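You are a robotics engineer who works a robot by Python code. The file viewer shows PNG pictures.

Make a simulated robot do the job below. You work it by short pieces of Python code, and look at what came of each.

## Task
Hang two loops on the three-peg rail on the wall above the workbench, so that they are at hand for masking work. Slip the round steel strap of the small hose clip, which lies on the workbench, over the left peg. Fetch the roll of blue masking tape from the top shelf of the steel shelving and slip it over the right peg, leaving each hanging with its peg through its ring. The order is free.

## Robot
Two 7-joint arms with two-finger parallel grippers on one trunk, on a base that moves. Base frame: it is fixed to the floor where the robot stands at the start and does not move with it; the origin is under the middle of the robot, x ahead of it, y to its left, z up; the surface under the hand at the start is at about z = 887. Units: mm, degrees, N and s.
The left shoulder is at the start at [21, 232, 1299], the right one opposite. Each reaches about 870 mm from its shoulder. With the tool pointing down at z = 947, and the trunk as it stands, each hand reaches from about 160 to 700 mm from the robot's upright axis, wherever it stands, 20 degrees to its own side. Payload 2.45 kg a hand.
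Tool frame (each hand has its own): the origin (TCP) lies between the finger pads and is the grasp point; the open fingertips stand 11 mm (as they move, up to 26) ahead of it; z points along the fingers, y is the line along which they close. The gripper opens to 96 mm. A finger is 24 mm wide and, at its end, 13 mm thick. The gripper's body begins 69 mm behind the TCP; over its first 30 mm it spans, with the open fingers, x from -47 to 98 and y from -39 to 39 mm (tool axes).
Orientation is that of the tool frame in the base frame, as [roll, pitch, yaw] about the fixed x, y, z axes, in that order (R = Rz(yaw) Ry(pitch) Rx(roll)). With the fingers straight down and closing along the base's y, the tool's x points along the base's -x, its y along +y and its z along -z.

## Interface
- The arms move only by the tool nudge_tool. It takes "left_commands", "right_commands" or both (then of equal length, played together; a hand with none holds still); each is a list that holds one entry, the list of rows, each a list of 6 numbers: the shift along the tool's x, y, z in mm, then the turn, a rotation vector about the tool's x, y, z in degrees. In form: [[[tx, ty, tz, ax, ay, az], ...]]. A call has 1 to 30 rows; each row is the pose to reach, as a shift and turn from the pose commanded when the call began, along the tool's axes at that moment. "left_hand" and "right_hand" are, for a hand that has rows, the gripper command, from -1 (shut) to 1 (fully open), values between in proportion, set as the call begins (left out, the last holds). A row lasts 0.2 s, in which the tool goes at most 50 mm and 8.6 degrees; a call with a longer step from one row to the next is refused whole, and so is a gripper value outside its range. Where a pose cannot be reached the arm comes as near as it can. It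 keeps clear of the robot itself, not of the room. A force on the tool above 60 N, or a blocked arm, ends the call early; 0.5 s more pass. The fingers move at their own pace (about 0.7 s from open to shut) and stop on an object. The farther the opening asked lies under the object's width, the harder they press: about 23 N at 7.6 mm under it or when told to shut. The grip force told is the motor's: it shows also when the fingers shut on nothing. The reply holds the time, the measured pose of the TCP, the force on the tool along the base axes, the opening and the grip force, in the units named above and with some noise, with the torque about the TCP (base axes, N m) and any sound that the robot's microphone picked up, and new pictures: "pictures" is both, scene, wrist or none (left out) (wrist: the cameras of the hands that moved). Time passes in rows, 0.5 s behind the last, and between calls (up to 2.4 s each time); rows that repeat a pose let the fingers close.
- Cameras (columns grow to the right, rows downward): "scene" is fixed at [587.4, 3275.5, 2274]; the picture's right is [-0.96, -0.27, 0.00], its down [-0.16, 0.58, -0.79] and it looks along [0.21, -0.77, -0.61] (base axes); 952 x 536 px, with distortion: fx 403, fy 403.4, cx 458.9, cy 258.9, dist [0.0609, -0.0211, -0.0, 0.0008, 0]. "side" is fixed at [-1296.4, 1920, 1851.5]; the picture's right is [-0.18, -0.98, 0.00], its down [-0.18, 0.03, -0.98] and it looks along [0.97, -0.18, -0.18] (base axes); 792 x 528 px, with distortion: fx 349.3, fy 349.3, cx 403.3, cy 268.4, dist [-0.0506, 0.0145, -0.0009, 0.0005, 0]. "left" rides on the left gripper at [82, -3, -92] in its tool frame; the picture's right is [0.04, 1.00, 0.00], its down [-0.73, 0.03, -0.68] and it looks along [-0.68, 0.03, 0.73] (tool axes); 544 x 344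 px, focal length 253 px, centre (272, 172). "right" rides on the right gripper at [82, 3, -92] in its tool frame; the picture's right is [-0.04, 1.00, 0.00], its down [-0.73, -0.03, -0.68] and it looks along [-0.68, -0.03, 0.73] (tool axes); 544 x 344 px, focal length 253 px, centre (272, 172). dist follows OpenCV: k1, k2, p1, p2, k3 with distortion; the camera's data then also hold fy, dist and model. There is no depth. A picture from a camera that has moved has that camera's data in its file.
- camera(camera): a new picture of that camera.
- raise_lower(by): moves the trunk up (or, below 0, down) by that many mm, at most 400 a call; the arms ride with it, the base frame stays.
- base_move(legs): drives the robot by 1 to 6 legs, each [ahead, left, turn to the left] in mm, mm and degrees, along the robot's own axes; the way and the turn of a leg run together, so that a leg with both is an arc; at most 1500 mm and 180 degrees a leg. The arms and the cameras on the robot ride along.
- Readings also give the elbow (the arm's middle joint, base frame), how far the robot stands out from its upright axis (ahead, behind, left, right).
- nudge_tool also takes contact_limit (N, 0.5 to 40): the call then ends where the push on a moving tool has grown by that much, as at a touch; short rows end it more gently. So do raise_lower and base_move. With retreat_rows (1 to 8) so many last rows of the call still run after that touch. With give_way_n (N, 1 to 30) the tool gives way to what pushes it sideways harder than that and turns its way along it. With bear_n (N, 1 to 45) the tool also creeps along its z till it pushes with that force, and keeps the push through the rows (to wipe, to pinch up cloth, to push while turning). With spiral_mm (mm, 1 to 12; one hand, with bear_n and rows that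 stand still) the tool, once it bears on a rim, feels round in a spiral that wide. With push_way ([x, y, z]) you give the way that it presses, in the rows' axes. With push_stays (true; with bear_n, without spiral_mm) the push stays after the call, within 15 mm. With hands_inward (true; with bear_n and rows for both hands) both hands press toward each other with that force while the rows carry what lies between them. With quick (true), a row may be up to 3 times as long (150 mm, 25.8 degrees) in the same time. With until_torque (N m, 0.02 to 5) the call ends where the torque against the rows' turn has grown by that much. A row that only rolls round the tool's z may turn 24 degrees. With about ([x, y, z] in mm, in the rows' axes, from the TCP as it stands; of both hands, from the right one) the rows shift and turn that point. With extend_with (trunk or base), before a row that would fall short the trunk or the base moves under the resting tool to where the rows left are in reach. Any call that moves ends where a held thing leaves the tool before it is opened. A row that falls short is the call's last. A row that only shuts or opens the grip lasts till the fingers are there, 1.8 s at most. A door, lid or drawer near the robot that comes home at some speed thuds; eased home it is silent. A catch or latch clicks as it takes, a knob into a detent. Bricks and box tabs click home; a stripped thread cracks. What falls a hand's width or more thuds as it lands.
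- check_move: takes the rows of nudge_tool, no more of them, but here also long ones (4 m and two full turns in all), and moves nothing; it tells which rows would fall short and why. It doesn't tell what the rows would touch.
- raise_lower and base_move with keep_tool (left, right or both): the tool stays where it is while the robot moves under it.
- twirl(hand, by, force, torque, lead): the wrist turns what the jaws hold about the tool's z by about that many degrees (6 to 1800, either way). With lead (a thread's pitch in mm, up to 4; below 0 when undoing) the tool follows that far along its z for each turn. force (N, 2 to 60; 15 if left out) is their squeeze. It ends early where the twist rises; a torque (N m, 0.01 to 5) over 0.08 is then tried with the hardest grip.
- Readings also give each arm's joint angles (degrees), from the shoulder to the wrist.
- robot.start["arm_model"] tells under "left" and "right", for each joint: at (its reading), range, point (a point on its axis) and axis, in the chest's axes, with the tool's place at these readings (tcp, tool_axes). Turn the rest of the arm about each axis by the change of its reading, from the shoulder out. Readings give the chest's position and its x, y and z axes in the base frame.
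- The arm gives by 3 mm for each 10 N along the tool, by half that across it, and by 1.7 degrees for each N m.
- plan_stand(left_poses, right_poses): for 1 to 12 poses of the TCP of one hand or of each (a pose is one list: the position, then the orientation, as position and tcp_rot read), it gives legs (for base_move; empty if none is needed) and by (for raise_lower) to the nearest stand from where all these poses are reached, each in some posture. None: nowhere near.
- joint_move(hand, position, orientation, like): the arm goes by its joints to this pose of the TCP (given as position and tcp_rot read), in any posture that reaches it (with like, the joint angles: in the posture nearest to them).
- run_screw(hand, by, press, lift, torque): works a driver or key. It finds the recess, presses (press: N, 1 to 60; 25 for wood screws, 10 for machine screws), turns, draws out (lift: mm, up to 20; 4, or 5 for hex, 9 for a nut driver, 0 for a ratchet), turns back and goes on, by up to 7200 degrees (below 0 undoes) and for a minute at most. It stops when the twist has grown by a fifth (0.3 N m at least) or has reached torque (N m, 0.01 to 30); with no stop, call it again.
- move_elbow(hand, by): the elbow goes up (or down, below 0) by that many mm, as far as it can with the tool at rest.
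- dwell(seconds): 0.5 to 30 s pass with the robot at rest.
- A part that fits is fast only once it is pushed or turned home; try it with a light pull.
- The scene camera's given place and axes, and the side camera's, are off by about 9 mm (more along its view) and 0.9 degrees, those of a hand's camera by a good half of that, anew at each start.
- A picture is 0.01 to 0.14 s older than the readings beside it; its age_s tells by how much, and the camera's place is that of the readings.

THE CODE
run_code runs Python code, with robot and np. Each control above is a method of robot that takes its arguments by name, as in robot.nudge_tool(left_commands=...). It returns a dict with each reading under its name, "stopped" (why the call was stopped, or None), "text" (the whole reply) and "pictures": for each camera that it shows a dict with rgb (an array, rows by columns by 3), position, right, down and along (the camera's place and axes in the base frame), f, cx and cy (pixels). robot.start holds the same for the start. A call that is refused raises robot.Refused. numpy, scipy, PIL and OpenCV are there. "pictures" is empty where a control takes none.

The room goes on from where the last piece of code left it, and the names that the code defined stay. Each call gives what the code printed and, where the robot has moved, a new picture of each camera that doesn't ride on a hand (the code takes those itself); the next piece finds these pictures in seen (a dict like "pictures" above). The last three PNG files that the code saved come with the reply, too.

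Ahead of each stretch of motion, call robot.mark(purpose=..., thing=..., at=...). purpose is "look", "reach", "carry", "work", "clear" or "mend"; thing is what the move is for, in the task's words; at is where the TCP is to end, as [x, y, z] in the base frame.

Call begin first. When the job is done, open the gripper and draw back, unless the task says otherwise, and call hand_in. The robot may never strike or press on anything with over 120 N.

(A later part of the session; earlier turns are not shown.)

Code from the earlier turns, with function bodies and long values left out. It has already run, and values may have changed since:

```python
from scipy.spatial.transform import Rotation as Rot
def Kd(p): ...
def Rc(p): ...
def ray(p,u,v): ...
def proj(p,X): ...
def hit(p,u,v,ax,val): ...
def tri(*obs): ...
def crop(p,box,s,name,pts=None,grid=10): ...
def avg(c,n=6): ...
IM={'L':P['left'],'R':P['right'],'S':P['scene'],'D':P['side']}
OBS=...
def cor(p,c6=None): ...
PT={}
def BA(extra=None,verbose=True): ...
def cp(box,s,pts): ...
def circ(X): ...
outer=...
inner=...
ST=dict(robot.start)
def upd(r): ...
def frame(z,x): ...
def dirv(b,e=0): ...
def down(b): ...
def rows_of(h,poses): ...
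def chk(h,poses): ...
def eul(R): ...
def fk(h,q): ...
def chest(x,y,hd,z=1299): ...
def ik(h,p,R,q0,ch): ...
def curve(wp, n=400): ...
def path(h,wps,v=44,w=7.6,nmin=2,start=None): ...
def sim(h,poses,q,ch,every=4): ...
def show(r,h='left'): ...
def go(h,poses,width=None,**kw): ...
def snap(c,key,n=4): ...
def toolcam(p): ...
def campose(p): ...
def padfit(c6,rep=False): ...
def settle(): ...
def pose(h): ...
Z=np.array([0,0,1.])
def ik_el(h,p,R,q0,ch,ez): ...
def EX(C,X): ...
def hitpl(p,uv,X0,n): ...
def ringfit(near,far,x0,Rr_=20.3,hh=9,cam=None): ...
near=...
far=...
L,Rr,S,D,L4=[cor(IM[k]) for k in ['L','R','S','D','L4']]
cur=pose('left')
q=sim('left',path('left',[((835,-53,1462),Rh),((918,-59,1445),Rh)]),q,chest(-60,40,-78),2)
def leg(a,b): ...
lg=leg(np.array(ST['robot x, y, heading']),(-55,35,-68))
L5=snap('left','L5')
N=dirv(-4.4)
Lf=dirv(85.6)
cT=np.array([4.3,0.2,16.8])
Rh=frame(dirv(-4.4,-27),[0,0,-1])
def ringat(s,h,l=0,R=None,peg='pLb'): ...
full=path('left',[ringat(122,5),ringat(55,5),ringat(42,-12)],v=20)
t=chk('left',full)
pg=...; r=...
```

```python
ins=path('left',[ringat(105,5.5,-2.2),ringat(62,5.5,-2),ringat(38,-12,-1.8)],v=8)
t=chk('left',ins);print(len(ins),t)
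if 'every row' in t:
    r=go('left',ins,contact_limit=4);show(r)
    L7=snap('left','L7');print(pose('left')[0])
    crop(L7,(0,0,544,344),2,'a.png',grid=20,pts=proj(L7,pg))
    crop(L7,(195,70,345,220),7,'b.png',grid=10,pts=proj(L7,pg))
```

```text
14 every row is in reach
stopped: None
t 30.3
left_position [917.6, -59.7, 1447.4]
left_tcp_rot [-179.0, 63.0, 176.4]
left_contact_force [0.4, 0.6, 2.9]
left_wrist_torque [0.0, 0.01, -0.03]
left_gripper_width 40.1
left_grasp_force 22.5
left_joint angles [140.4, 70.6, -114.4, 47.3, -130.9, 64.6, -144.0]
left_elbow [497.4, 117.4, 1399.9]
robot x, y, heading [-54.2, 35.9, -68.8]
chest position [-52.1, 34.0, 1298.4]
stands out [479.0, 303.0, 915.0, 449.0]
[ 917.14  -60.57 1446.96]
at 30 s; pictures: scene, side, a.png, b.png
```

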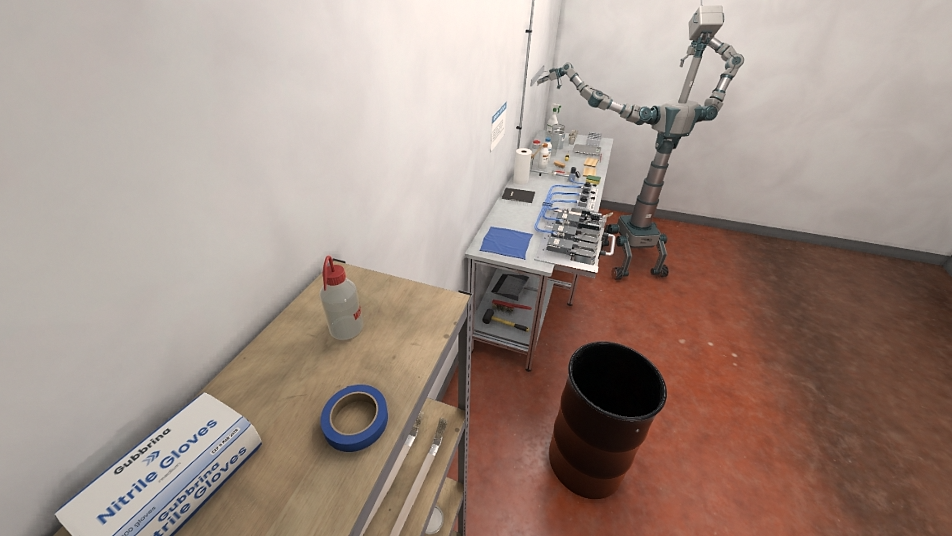

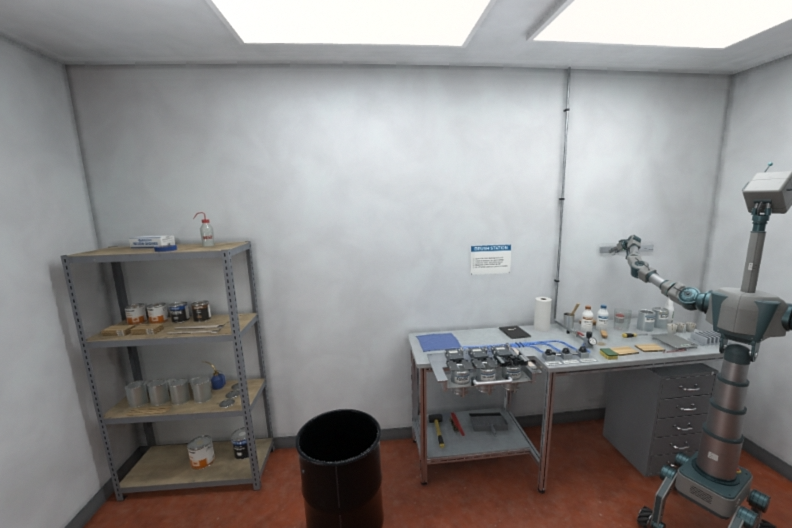

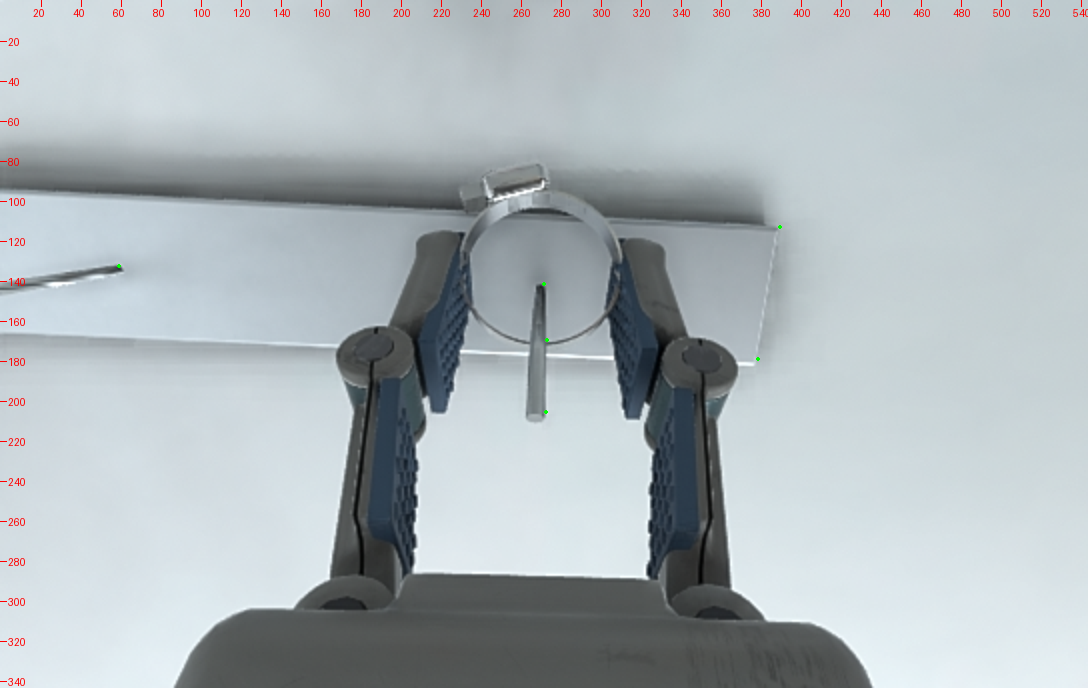

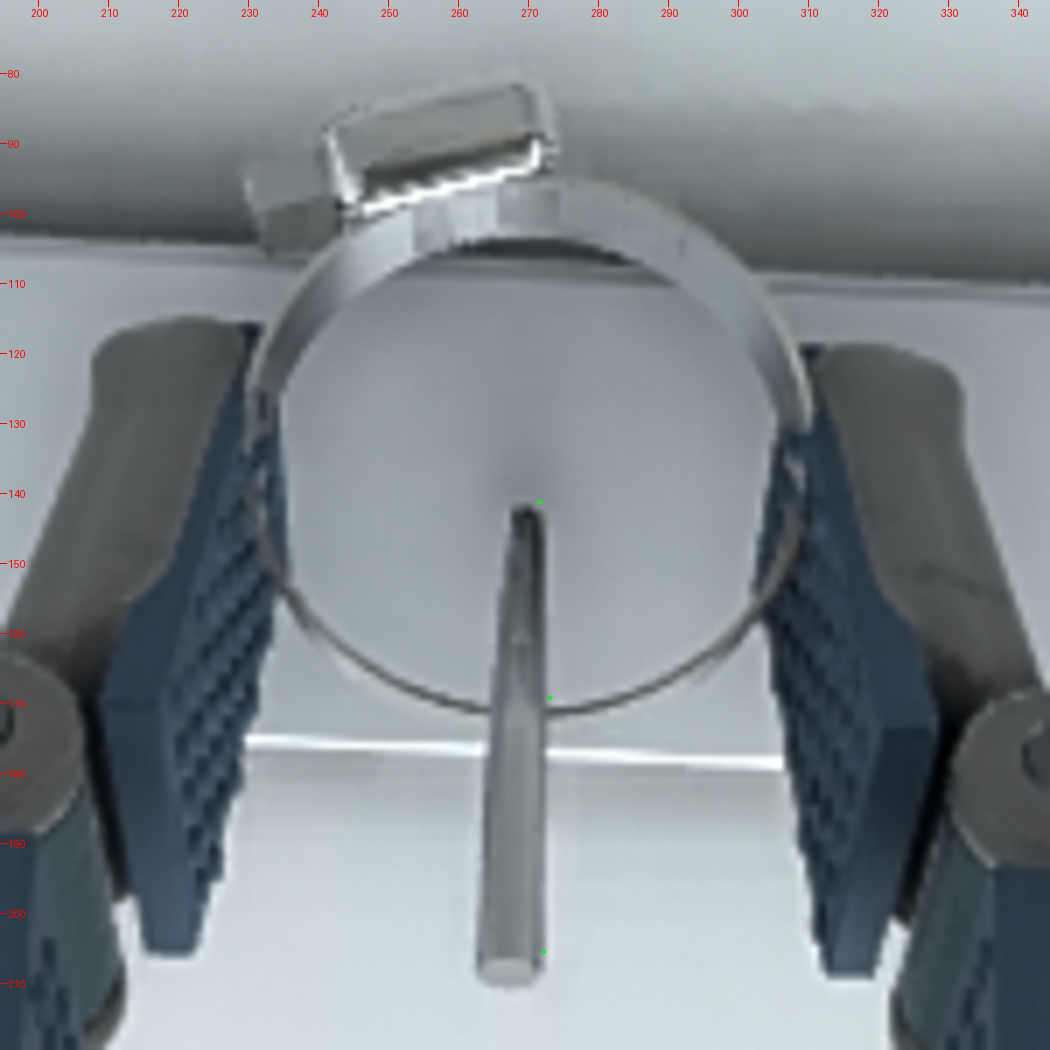

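```python
tz=tri((S,353.5,412),(D,165,246))[0];print('tape',tz)
for z in (1620,1624): print(z,circ([hit(S,*a,2,z) for a in outer]),circ([hit(S,*a,2,z) for a in inner]))
print('bottom edge pts',[np.linalg.norm(hit(S,*cp((300,365),8,[(390,695)])[0],2,z)[:2]-circ([hit(S,*a,2,1622) for a in outer])[0]).round(1) for z in (1594,1598,1602)])
print('glove box',hit(S,261,443,2,1598),hit(S,246,420,2,1660),'shelf edge',hit(S,440,355,2,1598),hit(S,352,533,2,1598))
bt=[hit(S,*a,2,738) for a in [(605,342),(569,370),(585,402),(635,421),(666,395),(650,360)]];print('barrel',circ(bt))
TAU=np.radians(20)
def tapeR(a,t): return frame(a*np.cos(TAU)+t*np.sin(TAU),t)
TCc=np.r_[circ([hit(S,*a,2,1622) for a in outer])[0],1610]
def grasp(b,C=TCc):
    t=dirv(b);a=-Z;R=tapeR(a,t);p=C+45.5*dirv(b-90)-5*t+Z*(19.5);return p,R
def tochest(pR,st,z=1399):
    c,Rz=chest(*st,z);c0,R0=chest(*ST['robot x, y, heading'],ST['chest position'][2]);M=R0@Rz.T
    return c0+M@(pR[0]-c),Rot.from_matrix(M)*pR[1]
stS=(400,2940,-20);stH=(-55,-150,-78)
for b in(-25,-40):
    g=grasp(b);pre=(g[0]+55*Z-25*dirv(b),g[1]);cTape=g[1].inv().apply(TCc-g[0])
    def hang(s,h,phi=120):
        t=Z*np.cos(np.radians(phi))-Lf*np.sin(np.radians(phi));R=tapeR(N,t);return PT['pRb']-s*N+h*Z-R.apply(cTape),R
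    cur=pose('left');back=(cur[0]-95*N+25*Z,cur[1])
    print('b',b,'cTape',cTape,'pre now',tochest(pre,stS)[0])
    q=np.array(ST['left_joint angles']);ch=chest(*ST['robot x, y, heading'])
    p1=path('left',[back,tochest(pre,stS)]);q=sim('left',p1,q,ch)
    q=sim('left',[tochest(g,stS)],q,ch)
    p2=path('left',[tochest(pre,stS),tochest(hang(150,-15),stH)],start=tochest(g,stS));q=sim('left',p2,q,ch)
    q=sim('left',[tochest(hang(40,-35),stH)],q,ch)
    print(chk('left',p1));print(chk('left',p1[2::2]+[tochest(g,stS)]+p2[2::2]+[tochest(hang(40,-35),stH)]))
```

```text
tape [ 880.83 2929.13 1619.54]
1620 (array([ 880.6 , 2928.95]), np.float64(56.0645037647511), np.float64(0.3827933037440248)) (array([ 880.38, 2929.44]), np.float64(38.19731496997027), np.float64(0.17479289976554294))
1624 (array([ 878.83, 2931.  ]), np.float64(55.71766108163155), np.float64(0.38042515549232825)) (array([ 878.61, 2931.49]), np.float64(37.96100753263297), np.float64(0.1737115446427253))
bottom edge pts [np.float64(54.3), np.float64(56.3), np.float64(58.4)]
glove box [1011.42 3010.84 1598.  ] [1020.25 3008.67 1660.  ] shelf edge [ 781.21 2753.46 1598.  ] [ 801.59 3086.01 1598.  ]
barrel (array([ 230.45, 1990.05]), np.float64(205.5813900707872), np.float64(3.191491866223233))
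b -25 cTape [ -1.97 -45.5   20.03] pre now [ 202.18 -315.53 1583.9 ]
0 [ 903.  -59. 1451.] [ 141.   72. -114.   53. -133.   68. -142.] 0.0 [ 501.  131. 1395.]
4 [ 757.  -56. 1486.] [ 149.   77. -107.   84. -138.  102. -123.] 0.0 [ 499.  164. 1383.]
7 [ 645.  -72. 1511.] [ 170.   64. -132.   87. -114.  115.  -89.] 6.0 [ 468.  165. 1463.]
8 [ 608.  -81. 1518.] [ 170.   58. -135.   85. -104.  115.  -79.] 21.2 [ 452.  152. 1492.]
9 [ 572.  -91. 1526.] [ 170.   52. -137.   82.  -94.  115.  -68.] 31.0 [ 433.  139. 1520.]
10 [ 535. -103. 1533.] [ 170.   47. -139.   80.  -85.  115.  -58.] 36.2 [ 415.  127. 1542.]
11 [ 499. -117. 1540.] [ 170.   43. -138.   80.  -77.  115.  -47.] 37.2 [ 401.  120. 1555.]
12 [ 464. -133. 1547.] [ 170.   41. -135.   81.  -70.  115.  -36.] 33.9 [ 392.  116. 1563.]
13 [ 428. -151. 1553.] [ 170.   39. -133.   81.  -64.  115.  -24.] 25.9 [ 382.  111. 1572.]
14 [ 393. -170. 1559.] [ 170.   36. -132.   80.  -57.  115.  -15.] 14.0 [ 367.  104. 1583.]
16 [ 324. -215. 1569.] [ 168.   28. -130.   75.  -46.  112.    3.] 0.0 [ 331.   77. 1604.]
20 [ 211. -307. 1583.] [ 163.   16. -124.   65.  -38.  100.   32.] 0.0 [ 276.   18. 1617.]
21 [ 202. -316. 1584.] [ 162.   15. -123.   64.  -38.   99.   34.] 0.0 [ 272.   12. 1617.]
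0 [ 209. -340. 1529.] [ 159.   18. -124.   74.  -41.   91.   38.] 0.0 [ 294.    6. 1607.]
0 [ 207. -335. 1542.] [ 159.   17. -123.   71.  -41.   93.   37.] 0.0 [ 291.    5. 1608.]
4 [ 224. -254. 1582.] [ 166.   18. -120.   74.  -48.  109.   26.] 0.0 [ 281.   43. 1621.]
7 [ 307. -182. 1561.] [ 170.   32. -118.   95.  -65.  115.   14.] 7.3 [ 343.   98. 1598.]
8 [ 343. -161. 1549.] [ 170.   39. -118.  102.  -72.  115.    9.] 18.8 [ 375.  114. 1577.]
9 [ 379. -142. 1535.] [ 170.   46. -118.  109.  -80.  115.    4.] 28.2 [ 404.  130. 1552.]
10 [ 415. -124. 1519.] [ 170.   53. -119.  114.  -88.  115.   -3.] 35.6 [ 431.  146. 1522.]
11 [ 451. -108. 1502.] [ 170.   61. -120.  119.  -97.  115.  -11.] 40.3 [ 456.  162. 1483.]
12 [ 488.  -93. 1484.] [ 170.   70. -120.  123. -108.  115.  -20.] 40.9 [ 478.  180. 1435.]
13 [ 524.  -78. 1465.] [ 170.   80. -120.  127. -120.  115.  -31.] 35.7 [ 492.  195. 1381.]
14 [ 560.  -65. 1445.] [ 170.   88. -121.  129. -130.  115.  -42.] 24.1 [ 498.  206. 1332.]
16 [ 631.  -40. 1402.] [ 127.   99.  -86.  129. -142.  106.  -52.] 0.0 [ 483.  247. 1286.]
20 [ 765.    3. 1313.] [ 119.  115.  -98.  115. -158.   66.  -58.] 0.0 [ 437.  312. 1240.]
22 [ 795.   12. 1292.] [ 118.  115. -101.  110. -162.   57.  -56.] 0.0 [ 434.  315. 1238.]
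0 [ 904.   21. 1272.] [ 117.  105. -106.   83. -160.   38.  -56.] 0.0 [ 468.  273. 1264.]
left hand would fall short: row 8, 9, 10, 11, 12, 13, 14, 15, 16, 17, 18, 19, 20, 21, 22 (row 8: joint 1, 6 at its end (1 is at the shoulder); short by 18.0 mm and 3.0 degrees; another posture of the arm reaches the last pose; with extend_with the robot looks for a place from which the rows are in reach)
left hand would fall short: row 4, 5, 6, 7, 8, 9, 10, 11, 15, 16, 17, 18, 19, 20, 21, 22, 23 (row 4: joint 1, 6 at its end (1 is at the shoulder); short by 57.0 mm and 11.0 degrees; another posture of the arm reaches the last pose; with extend_with the robot looks for a place from which the rows are in reach)
b -40 cTape [ -1.97 -45.5   20.03] pre now [ 208.12 -302.61 1583.9 ]
0 [ 903.  -59. 1451.] [ 141.   72. -114.   53. -133.   68. -142.] 0.0 [ 501.  131. 1395.]
4 [ 755.  -56. 1487.] [ 149.   77. -107.   83. -137.  103. -124.] 0.0 [ 499.  163. 1386.]
7 [ 637.  -74. 1512.] [ 170.   63. -132.   85. -110.  115.  -91.] 8.5 [ 464.  162. 1470.]
8 [ 599.  -84. 1521.] [ 170.   57. -135.   82.  -99.  115.  -81.] 22.8 [ 448.  149. 1499.]
9 [ 560.  -96. 1528.] [ 170.   51. -137.   80.  -89.  115.  -70.] 31.5 [ 429.  137. 1525.]
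10 [ 521. -109. 1536.] [ 170.   47. -137.   79.  -80.  115.  -60.] 35.2 [ 414.  127. 1543.]
11 [ 483. -125. 1543.] [ 170.   44. -135.   80.  -72.  115.  -48.] 34.0 [ 404.  122. 1553.]
12 [ 445. -143. 1550.] [ 170.   42. -132.   81.  -65.  115.  -37.] 27.2 [ 395.  118. 1561.]
13 [ 407. -162. 1556.] [ 170.   39. -131.   80.  -58.  115.  -26.] 15.6 [ 381.  111. 1573.]
16 [ 299. -230. 1573.] [ 167.   28. -127.   73.  -42.  109.   -0.] 0.0 [ 333.   71. 1602.]
20 [ 208. -303. 1584.] [ 162.   19. -122.   67.  -36.   98.   21.] 0.0 [ 295.   25. 1612.]
0 [ 209. -328. 1529.] [ 159.   22. -122.   77.  -39.   90.   24.] 0.0 [ 314.   17. 1602.]
0 [ 208. -323. 1542.] [ 159.   21. -121.   74.  -39.   92.   24.] 0.0 [ 312.   17. 1603.]
4 [ 233. -241. 1582.] [ 167.   23. -119.   77.  -47.  108.   15.] 0.0 [ 303.   59. 1615.]
7 [ 320. -170. 1561.] [ 170.   37. -116.   96.  -65.  115.    5.] 7.6 [ 365.  110. 1585.]
8 [ 356. -150. 1549.] [ 170.   43. -116.  103.  -73.  115.    1.] 19.0 [ 394.  126. 1562.]
9 [ 391. -132. 1535.] [ 170.   50. -116.  109.  -81.  115.   -5.] 28.1 [ 420.  141. 1535.]
10 [ 427. -116. 1520.] [ 170.   57. -117.  114.  -89.  115.  -11.] 34.8 [ 444.  156. 1502.]
11 [ 463. -101. 1503.] [ 170.   65. -117.  119.  -98.  115.  -19.] 38.3 [ 466.  171. 1464.]
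12 [ 498.  -86. 1486.] [ 170.   74. -118.  123. -109.  115.  -28.] 37.4 [ 483.  186. 1418.]
13 [ 533.  -73. 1467.] [ 170.   82. -118.  126. -119.  115.  -38.] 31.0 [ 494.  199. 1370.]
14 [ 568.  -60. 1447.] [ 170.   89. -119.  128. -129.  115.  -47.] 19.1 [ 498.  208. 1328.]
16 [ 637.  -37. 1404.] [ 153.  101. -108.  128. -143.  107.  -59.] 0.0 [ 488.  233. 1264.]
20 [ 767.    3. 1314.] [ 142.  117. -111.  115. -160.   69.  -69.] 0.0 [ 441.  285. 1189.]
22 [ 795.   12. 1292.] [ 139.  118. -113.  110. -163.   60.  -69.] 0.0 [ 435.  292. 1186.]
0 [ 904.   21. 1272.] [ 140.  108. -120.   83. -160.   41.  -67.] 0.0 [ 468.  261. 1228.]
left hand would fall short: row 8, 9, 10, 11, 12, 13, 14, 15, 16, 17, 18, 19, 20, 21 (row 8: joint 1, 6 at its end (1 is at the shoulder); short by 25.0 mm and 4.0 degrees; another posture of the arm reaches the last pose; with extend_with the robot looks for a place from which the rows are in reach)
left hand would fall short: row 4, 5, 6, 7, 8, 9, 10, 11, 15, 16, 17, 18, 19, 20, 21, 22, 23 (row 4: joint 1, 6 at its end (1 is at the shoulder); short by 66.0 mm and 12.0 degrees; another posture of the arm reaches the last pose; with extend_with the robot looks for a place from which the rows are in reach)
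at 30 s; pictures: scene, side
```

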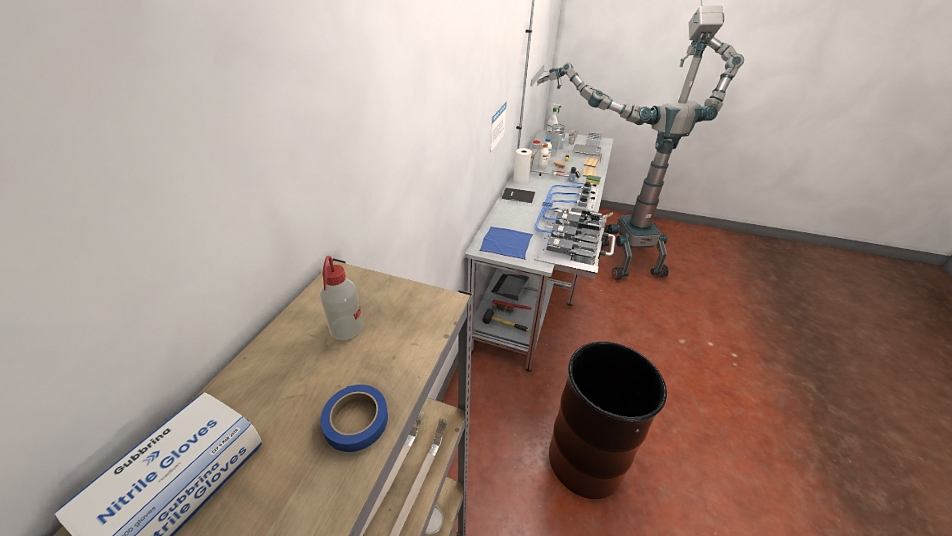

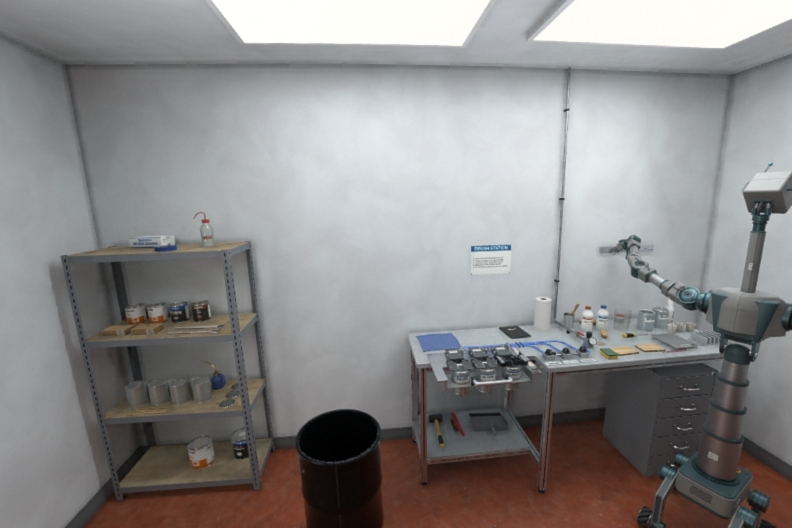

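```python
b=-35;g=grasp(b);pre=(g[0]+60*Z-22*dirv(b),g[1]);travel=tochest(pre,stS)
robot.mark(purpose='clear',thing='small hose clip',at=[float(v) for v in travel[0]])
r=upd(robot.nudge_tool(left_commands=[[[0,0,0,0,0,0]]],left_hand=2*60/96-1));show(r)
print([l for l in r['text'].split('\n') if 'sound' in l or 'heard' in l])
L8=snap('left','L8',1);crop(L8,(170,60,370,230),5,'a.png',grid=10)
def chnow(): return np.array(ST['chest position']),np.array(ST['chest axes']).T
def jarc(A,B,qa,qb,n=6):
    c,Rz=chnow();qa=ik('left',*A,qa,(c,Rz))[0];qb=ik('left',*B,qb,(c,Rz))[0];out=[]
    for f in np.linspace(0,1,n+1)[1:-1]:
        a,M,_=fk('left',qa+f*(qb-qa));out.append((c+Rz@a,Rot.from_matrix(Rz@M)))
    print('qa',qa.round(),'qb',qb.round())
    return out+[B]
cur=pose('left');back=(cur[0]-80*N+22*Z,cur[1]);q=np.array(ST['left_joint angles'])
p1=path('left',[back]+jarc(back,travel,q,np.array([160,20,-122,67,-38,100,25.])))
sim('left',p1,q,chnow(),2);print(len(p1),chk('left',p1))
print([round(float((PT['pLb']-(p+R.apply([0,-45,24])))@N)) for p,R in p1])
```

```text
stopped: None
t 32.1
left_position [918.8, -59.1, 1445.0]
left_tcp_rot [-179.0, 62.9, 176.3]
left_contact_force [-0.6, -0.1, 0.4]
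left_wrist_torque [0.0, 0.0, 0.03]
left_gripper_width 60.1
left_grasp_force 0.0
left_joint angles [140.6, 71.0, -114.5, 48.1, -131.2, 64.9, -143.7]
left_elbow [498.5, 122.5, 1400.2]
robot x, y, heading [-54.2, 35.9, -68.8]
chest position [-50.9, 34.3, 1299.5]
stands out [488.0, 303.0, 917.0, 448.0]
[]
qa [ 148.   79. -111.   73. -139.   83. -138.] qb [ 161.   17. -120.   64.  -39.  100.   26.]
0 [ 904.  -58. 1448.] [ 142.   73. -114.   54. -133.   68. -142.] 0.0 [ 504.  134. 1391.]
2 [ 836.  -54. 1468.] [ 148.   79. -110.   74. -139.   83. -137.] 0.0 [ 504.  167. 1370.]
4 [ 797.  -98. 1493.] [ 146.   75. -106.   74. -131.   88. -124.] 0.0 [ 502.  149. 1393.]
6 [ 756. -156. 1517.] [ 143.   68. -102.   71. -124.   89. -109.] 0.0 [ 496.  119. 1419.]
8 [ 701. -202. 1540.] [ 142.   62.  -97.   70. -117.   93.  -93.] 0.0 [ 487.   93. 1443.]
10 [ 636. -241. 1561.] [ 141.   56.  -93.   69. -110.   98.  -76.] 0.0 [ 473.   67. 1465.]
12 [ 563. -274. 1578.] [ 140.   50.  -90.   68. -103.  102.  -57.] 0.0 [ 457.   43. 1485.]
14 [ 483. -298. 1590.] [140.  43. -87.  66. -96. 107. -36.] 0.0 [ 433.   15. 1509.]
16 [ 399. -312. 1595.] [141.  36. -85.  66. -87. 111. -15.] 0.0 [ 407.   -8. 1528.]
18 [ 315. -317. 1597.] [141.  30. -84.  65. -78. 113.   8.] 0.0 [ 377.  -28. 1545.]
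20 [ 240. -314. 1593.] [143.  23. -84.  64. -69. 115.  28.] 0.0 [ 344.  -44. 1561.]
22 [ 206. -310. 1589.] [143.  21. -85.  64. -64. 114.  38.] 0.0 [ 332.  -48. 1566.]
23 every row is in reach
[45, 73, 113, 134, 149, 164, 183, 206, 232, 259, 288, 320, 353, 388, 425, 464, 503, 544, 585, 626, 661, 685, 697]
at 33 s; pictures: scene, side, a.png
```

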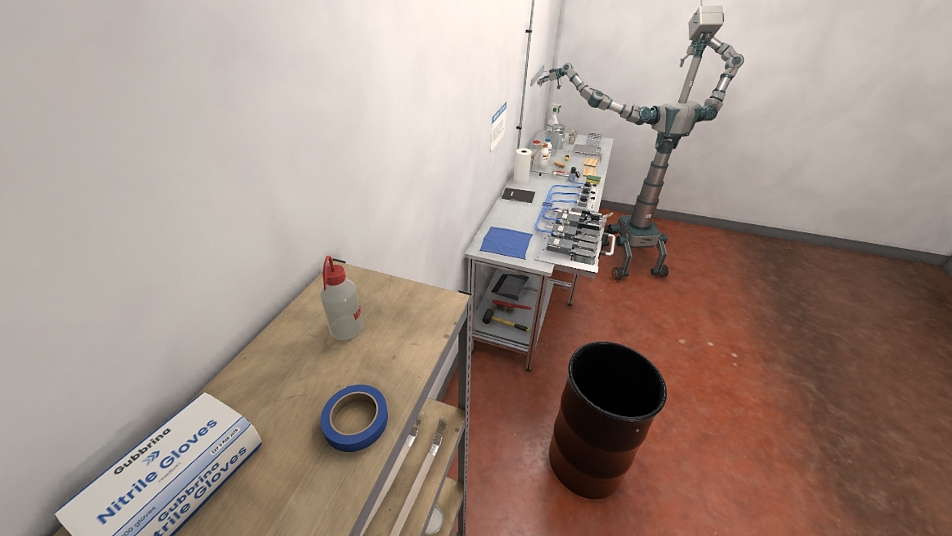

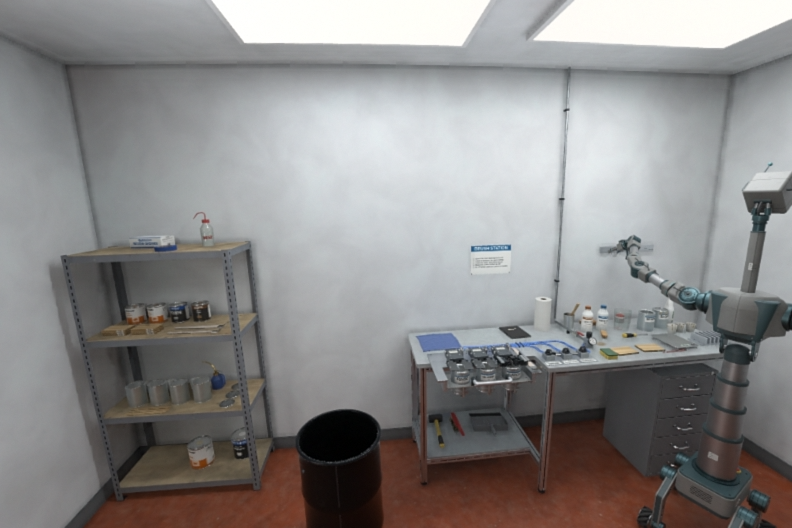

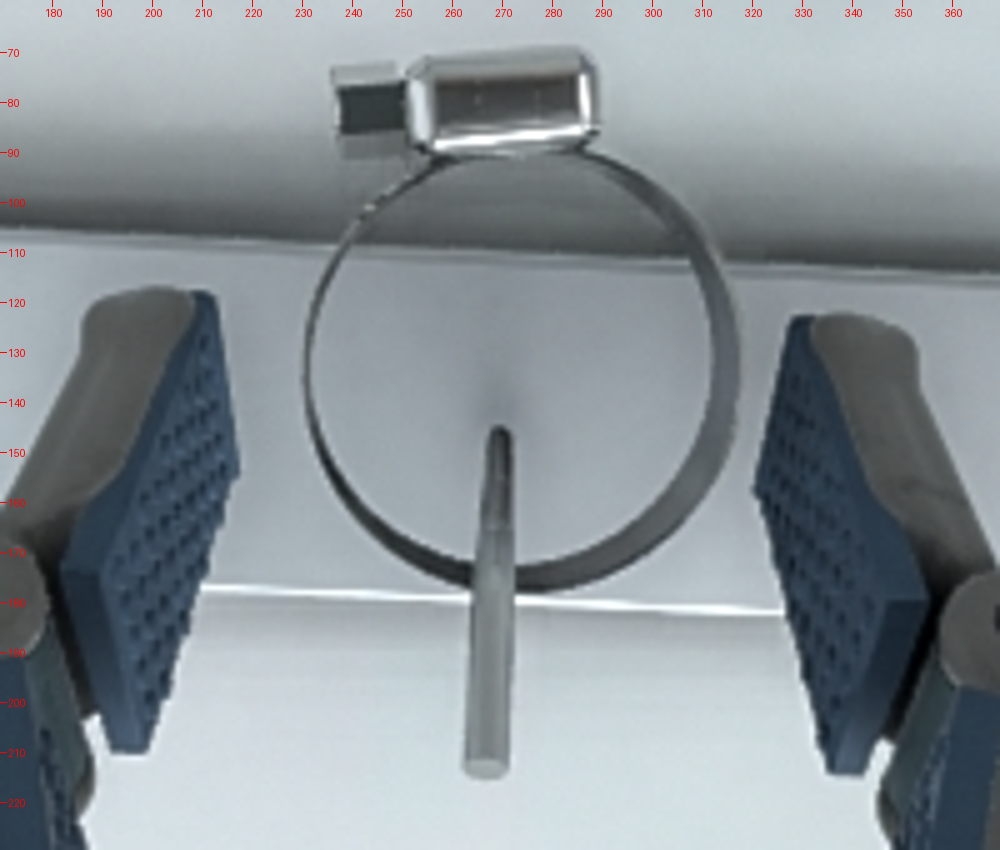

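```python
cur=pose('left');back=(cur[0]-80*N+22*Z,cur[1])
p1=path('left',[back]+jarc(back,travel,q,np.array([160,20,-122,67,-38,100,25.])),v=40)
r=go('left',p1);show(r)
if not r['stopped']:
    robot.mark(purpose='reach',thing='roll of blue masking tape',at=[float(v) for v in g[0]])
    r=upd(robot.raise_lower(by=98));show(r);print(r['right_position'],r['trunk travel left (down, up)'])
def arcpts(a,l,n=12):
    out=[]
    for f in np.linspace(0,1,n):
        th=np.radians(l[2])*f;k=np.sinc(th/2/np.pi)*f;an=np.radians(a[2])+th/2
        out.append((a[0]+k*(np.cos(an)*l[0]-np.sin(an)*l[1]),a[1]+k*(np.sin(an)*l[0]+np.cos(an)*l[1]),a[2]+l[2]*f))
    return out
def foot(s):
    Rz=Rot.from_euler('z',s[2],degrees=True);return [np.array([s[0],s[1],0])+Rz.apply([i*218,j*208,0]) for i in(1,-1) for j in(1,-1)]
def segd(p,a,b):
    p,a,b=[np.array(v[:2],float) for v in(p,a,b)];t=np.clip((p-a)@(b-a)/((b-a)@(b-a)),0,1);return np.linalg.norm(p-a-t*(b-a))
def route(ws):
    a=np.array(ST['robot x, y, heading'],float);legs=[];pts=[]
    for w in ws:
        l=leg(a,w);legs.append(l);pts+=arcpts(a,l);a=np.array(w,float)
    W=[w for s in pts for w in foot(s)]
    print('legs',np.round(legs).tolist())
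    print('clear: barrel',min(np.hypot(w[0]-230,w[1]-1990) for w in W)-220-65,'cabinet',min(segd(w,(352,26),(322,-380)) for w in W)-65,'handles',min(segd(w,(303,-130),(296,-240)) for w in W)-65,'shelf',min(segd(w,(766,2556),(830,3450)) for w in W)-65,'station(axis)',min(segd(s,(250,850),(270,1460)) for s in pts))
    return legs,W
legs,W=route([(-430,1380,-69),(-430,2400,-55),(-150,2800,-35),stS])
S5=snap('scene','S5',2);D5=snap('side','D5',4)
crop(S5,(0,0,952,536),1,'a.png',pts=proj(S5,W),grid=0);crop(D5,(585,230,675,275),12,'b.png')
```

```text
qa [ 148.   79. -111.   73. -139.   83. -138.] qb [ 161.   17. -120.   64.  -39.  100.   26.]
stopped: None
t 38.6
left_position [207.9, -307.8, 1586.7]
left_tcp_rot [180.0, -19.6, -83.7]
left_contact_force [-0.5, -0.2, -0.7]
left_wrist_torque [0.01, 0.02, -0.01]
left_gripper_width 60.1
left_grasp_force 0.0
left_joint angles [148.1, 22.3, -93.0, 65.3, -57.4, 111.1, 36.0]
left_elbow [324.0, -28.1, 1577.3]
robot x, y, heading [-54.2, 35.9, -68.8]
chest position [-55.3, 32.3, 1299.7]
stands out [482.0, 304.0, 405.0, 451.0]
stopped: None
t 40.4
left_position [206.2, -308.2, 1683.9]
left_tcp_rot [180.0, -19.6, -83.6]
left_contact_force [0.4, 0.0, -0.1]
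left_wrist_torque [0.03, -0.02, -0.02]
left_gripper_width 60.1
left_grasp_force 0.0
left_joint angles [142.8, 21.8, -83.6, 64.7, -63.8, 115.4, 38.4]
left_elbow [332.5, -45.4, 1662.6]
robot x, y, heading [-54.2, 36.0, -68.8]
chest position [-54.6, 33.9, 1396.9]
stands out [483.0, 304.0, 405.0, 450.0]
[-98.0, -344.4, 1640.1] [-564.0, 3.0]
legs [[-1389.0, 133.0, -0.0], [-903.0, 480.0, 14.0], [-85.0, 483.0, 20.0], [424.0, 379.0, 15.0]]
clear: barrel 60.188795990641154 cabinet 59.38206310205598 handles 27.587018115429032 shelf 60.82945632124222 station(axis) 516.1698870611305
at 40 s; pictures: scene, side, a.png, b.png
```

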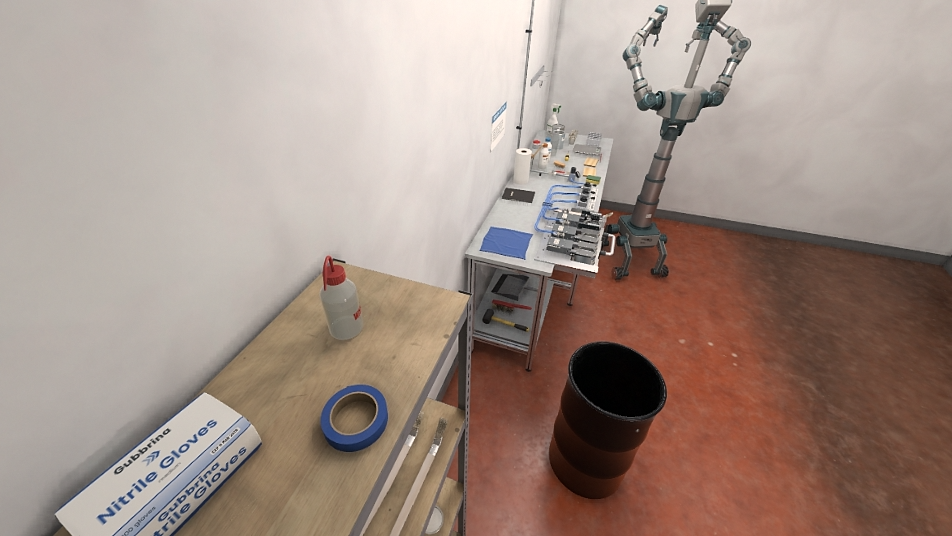

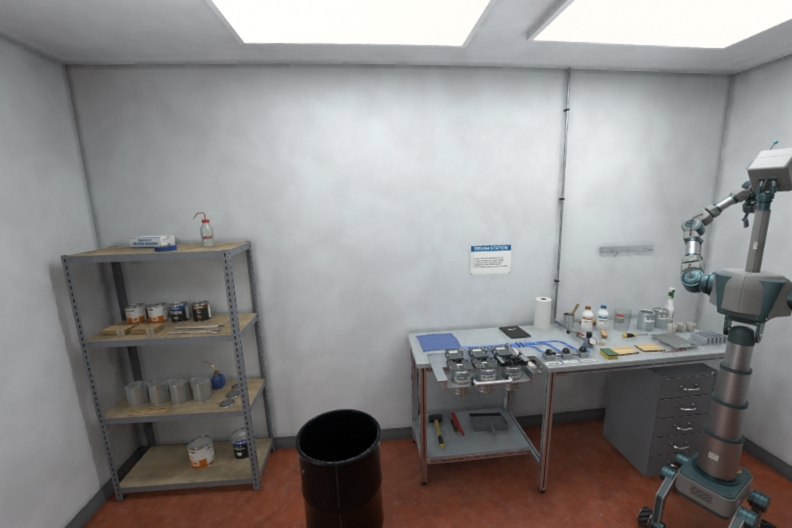

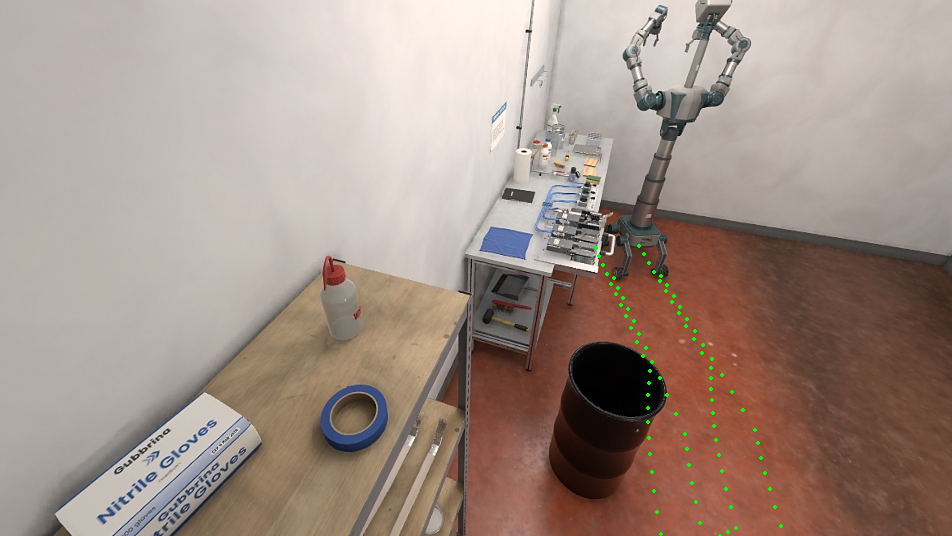

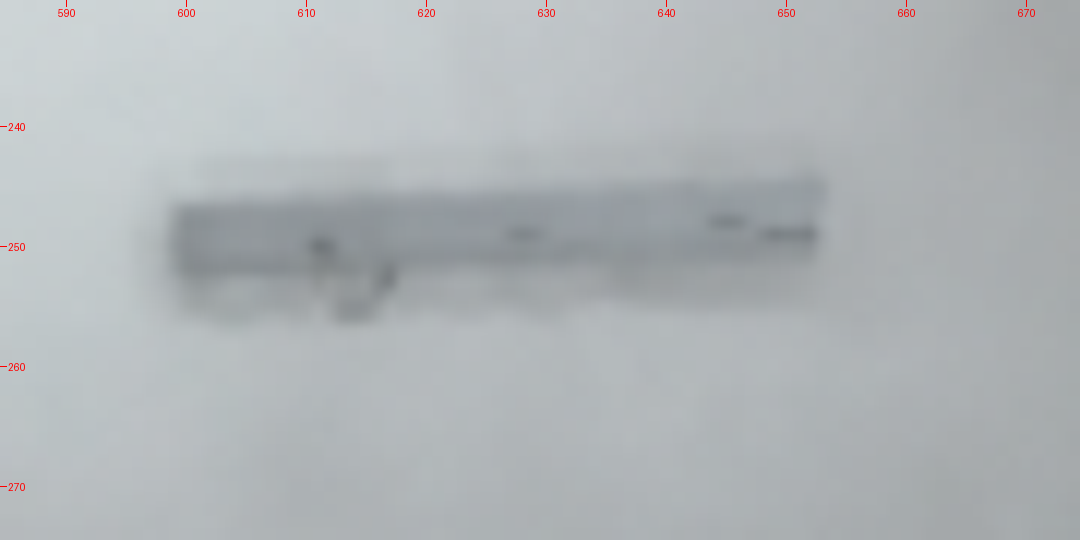

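```python
legs,W=route([(-450,1450,-69),(-450,2330,-62),(-200,2740,-45)])
r=upd(robot.base_move(legs=legs));show(r)
a=snap('left','tmp',1);bb=snap('right','tmp2',1)
crop(a,(0,0,544,344),2,'a.png',grid=0);crop(bb,(0,0,544,344),2,'b.png',grid=0)
```

```text
legs [[-1462.0, 140.0, -0.0], [-801.0, 365.0, 7.0], [-182.0, 446.0, 17.0]]
clear: barrel 101.67797114831023 cabinet 59.38206310205598 handles 27.587018115429032 shelf 610.7093078771048 station(axis) 514.147315906206
stopped: None
t 54.9
left_position [210.9, 2512.5, 1684.7]
left_tcp_rot [180.0, -19.7, -61.3]
left_contact_force [1.2, 0.9, -0.4]
left_wrist_torque [-0.01, 0.02, 0.03]
left_gripper_width 60.1
left_grasp_force 0.0
left_joint angles [142.8, 21.8, -83.6, 64.7, -63.8, 115.4, 38.4]
left_elbow [225.0, 2803.1, 1662.5]
robot x, y, heading [-167.0, 2732.0, -46.1]
chest position [-161.4, 2729.1, 1395.2]
stands out [482.0, 313.0, 405.0, 449.0]
at 55 s; pictures: scene, side, a.png, b.png
```

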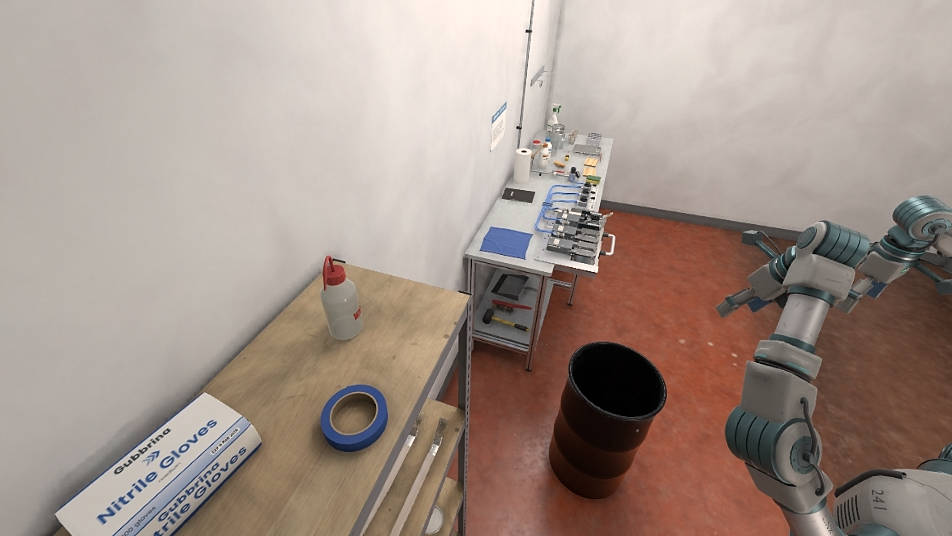

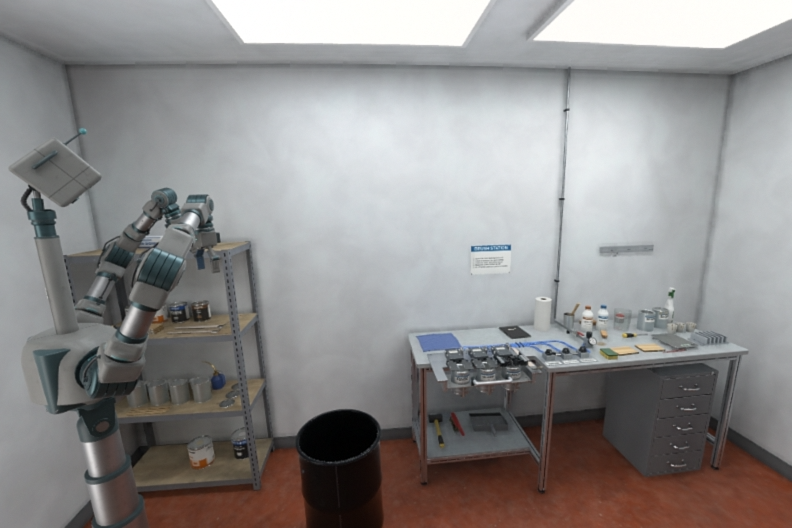

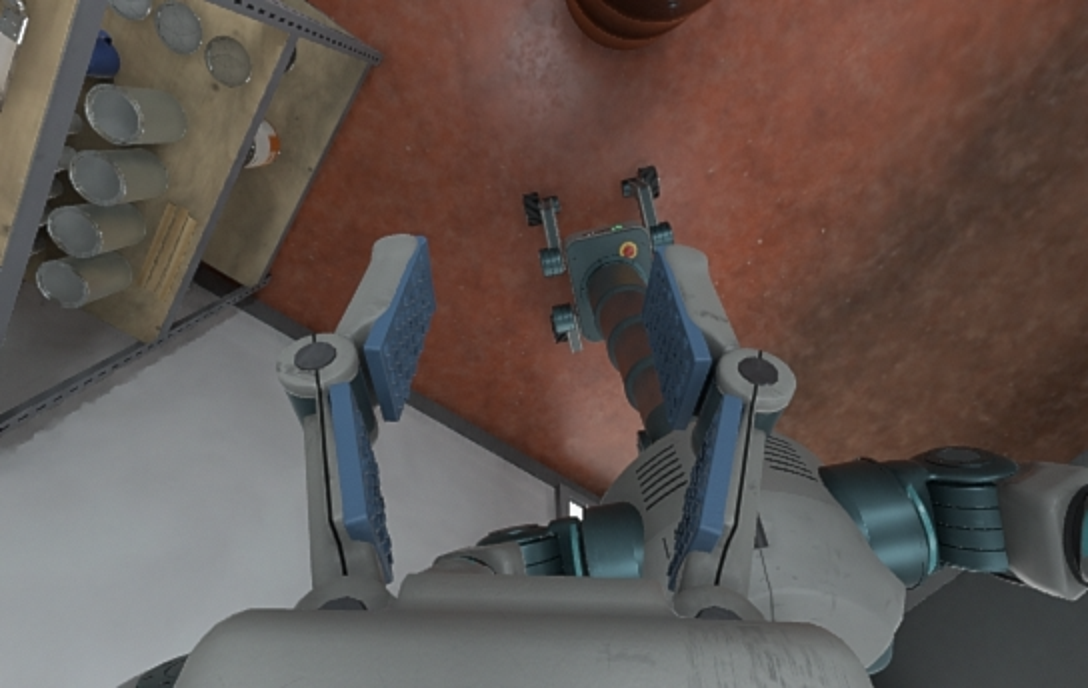

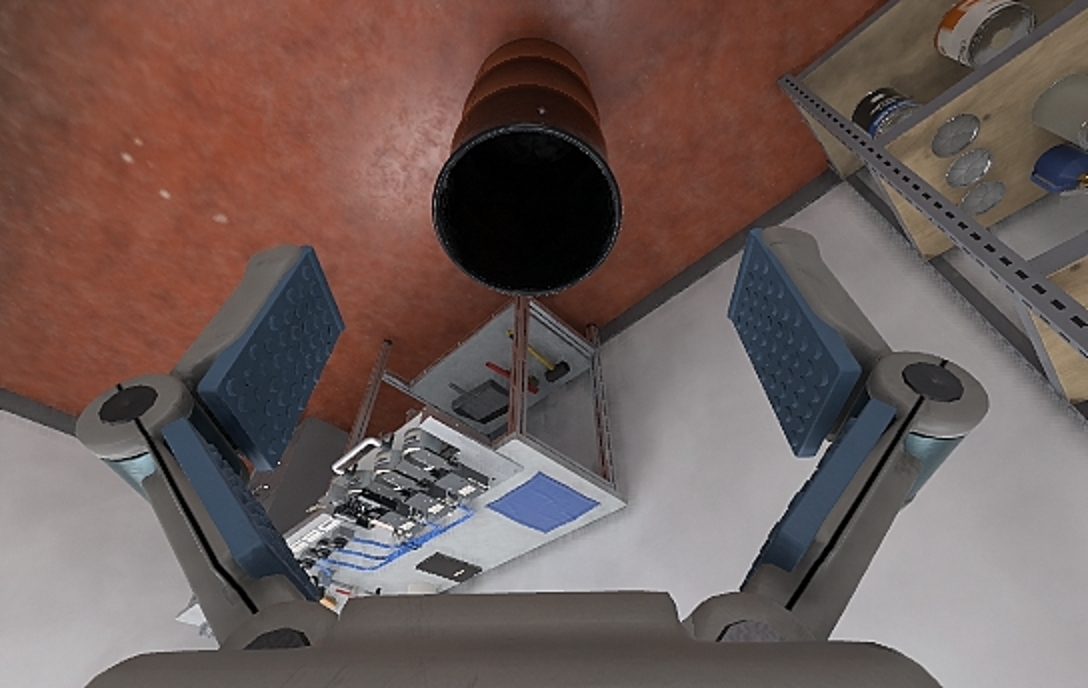

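```python
print('shelf feet',hit(a,190,30,2,0),hit(a,134,141,2,0),hit(bb,390,39,2,0))
S6=snap('scene','S6',2);p0,R0=pose('left')
tips=[p0+R0.apply([x,y,22.3]) for x in(-12,12) for y in(-30,30)]
crop(S6,(700,260,790,330),10,'b.png',pts=proj(S6,tips))
stS=(402,2838,-8)
legs,W=route([stS])
r=upd(robot.base_move(legs=legs));show(r);print(r['right_position'])
L9=snap('left','L9');S7=snap('scene','S7',3)
th=np.radians(np.arange(0,360,15))
def circle(c,r,z): return np.c_[c[0]+r*np.cos(th),c[1]+r*np.sin(th),0*th+z]
crop(L9,(0,0,544,344),2,'a.png',grid=20,pts=proj(L9,np.r_[circle(TCc,56,1622),circle(TCc,38,1622)]))
p0,R0=pose('left');tips=[p0+R0.apply([x,y,22.3]) for x in(-12,12) for y in(-30,30)]
crop(S7,(290,300,450,470),6,'c.png',pts=proj(S7,tips))
```

```text
shelf feet [ 758.94 2567.31    0.  ] [ 818.3  3437.66    0.  ] [ 780.52 2547.77    0.  ]
legs [[467.0, 360.0, 38.0]]
clear: barrel 172.16425763006214 cabinet 2354.0388034615717 handles 2504.2115469550804 shelf 86.54713622383318 station(axis) 1284.0604477238992
stopped: None
t 58.8
left_position [836.0, 2891.4, 1685.6]
left_tcp_rot [-179.9, -19.6, -23.4]
left_contact_force [1.0, 1.0, 0.7]
left_wrist_torque [0.0, 0.01, 0.0]
left_gripper_width 60.1
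left_grasp_force 0.1
left_joint angles [142.8, 21.8, -83.6, 64.6, -63.8, 115.5, 38.4]
left_elbow [667.6, 3125.5, 1661.2]
robot x, y, heading [405.1, 2829.2, -8.5]
chest position [408.4, 2831.4, 1396.5]
stands out [483.0, 312.0, 405.0, 449.0]
[716.5, 2608.0, 1641.0]
at 59 s; pictures: scene, side, b.png, a.png, c.png
```

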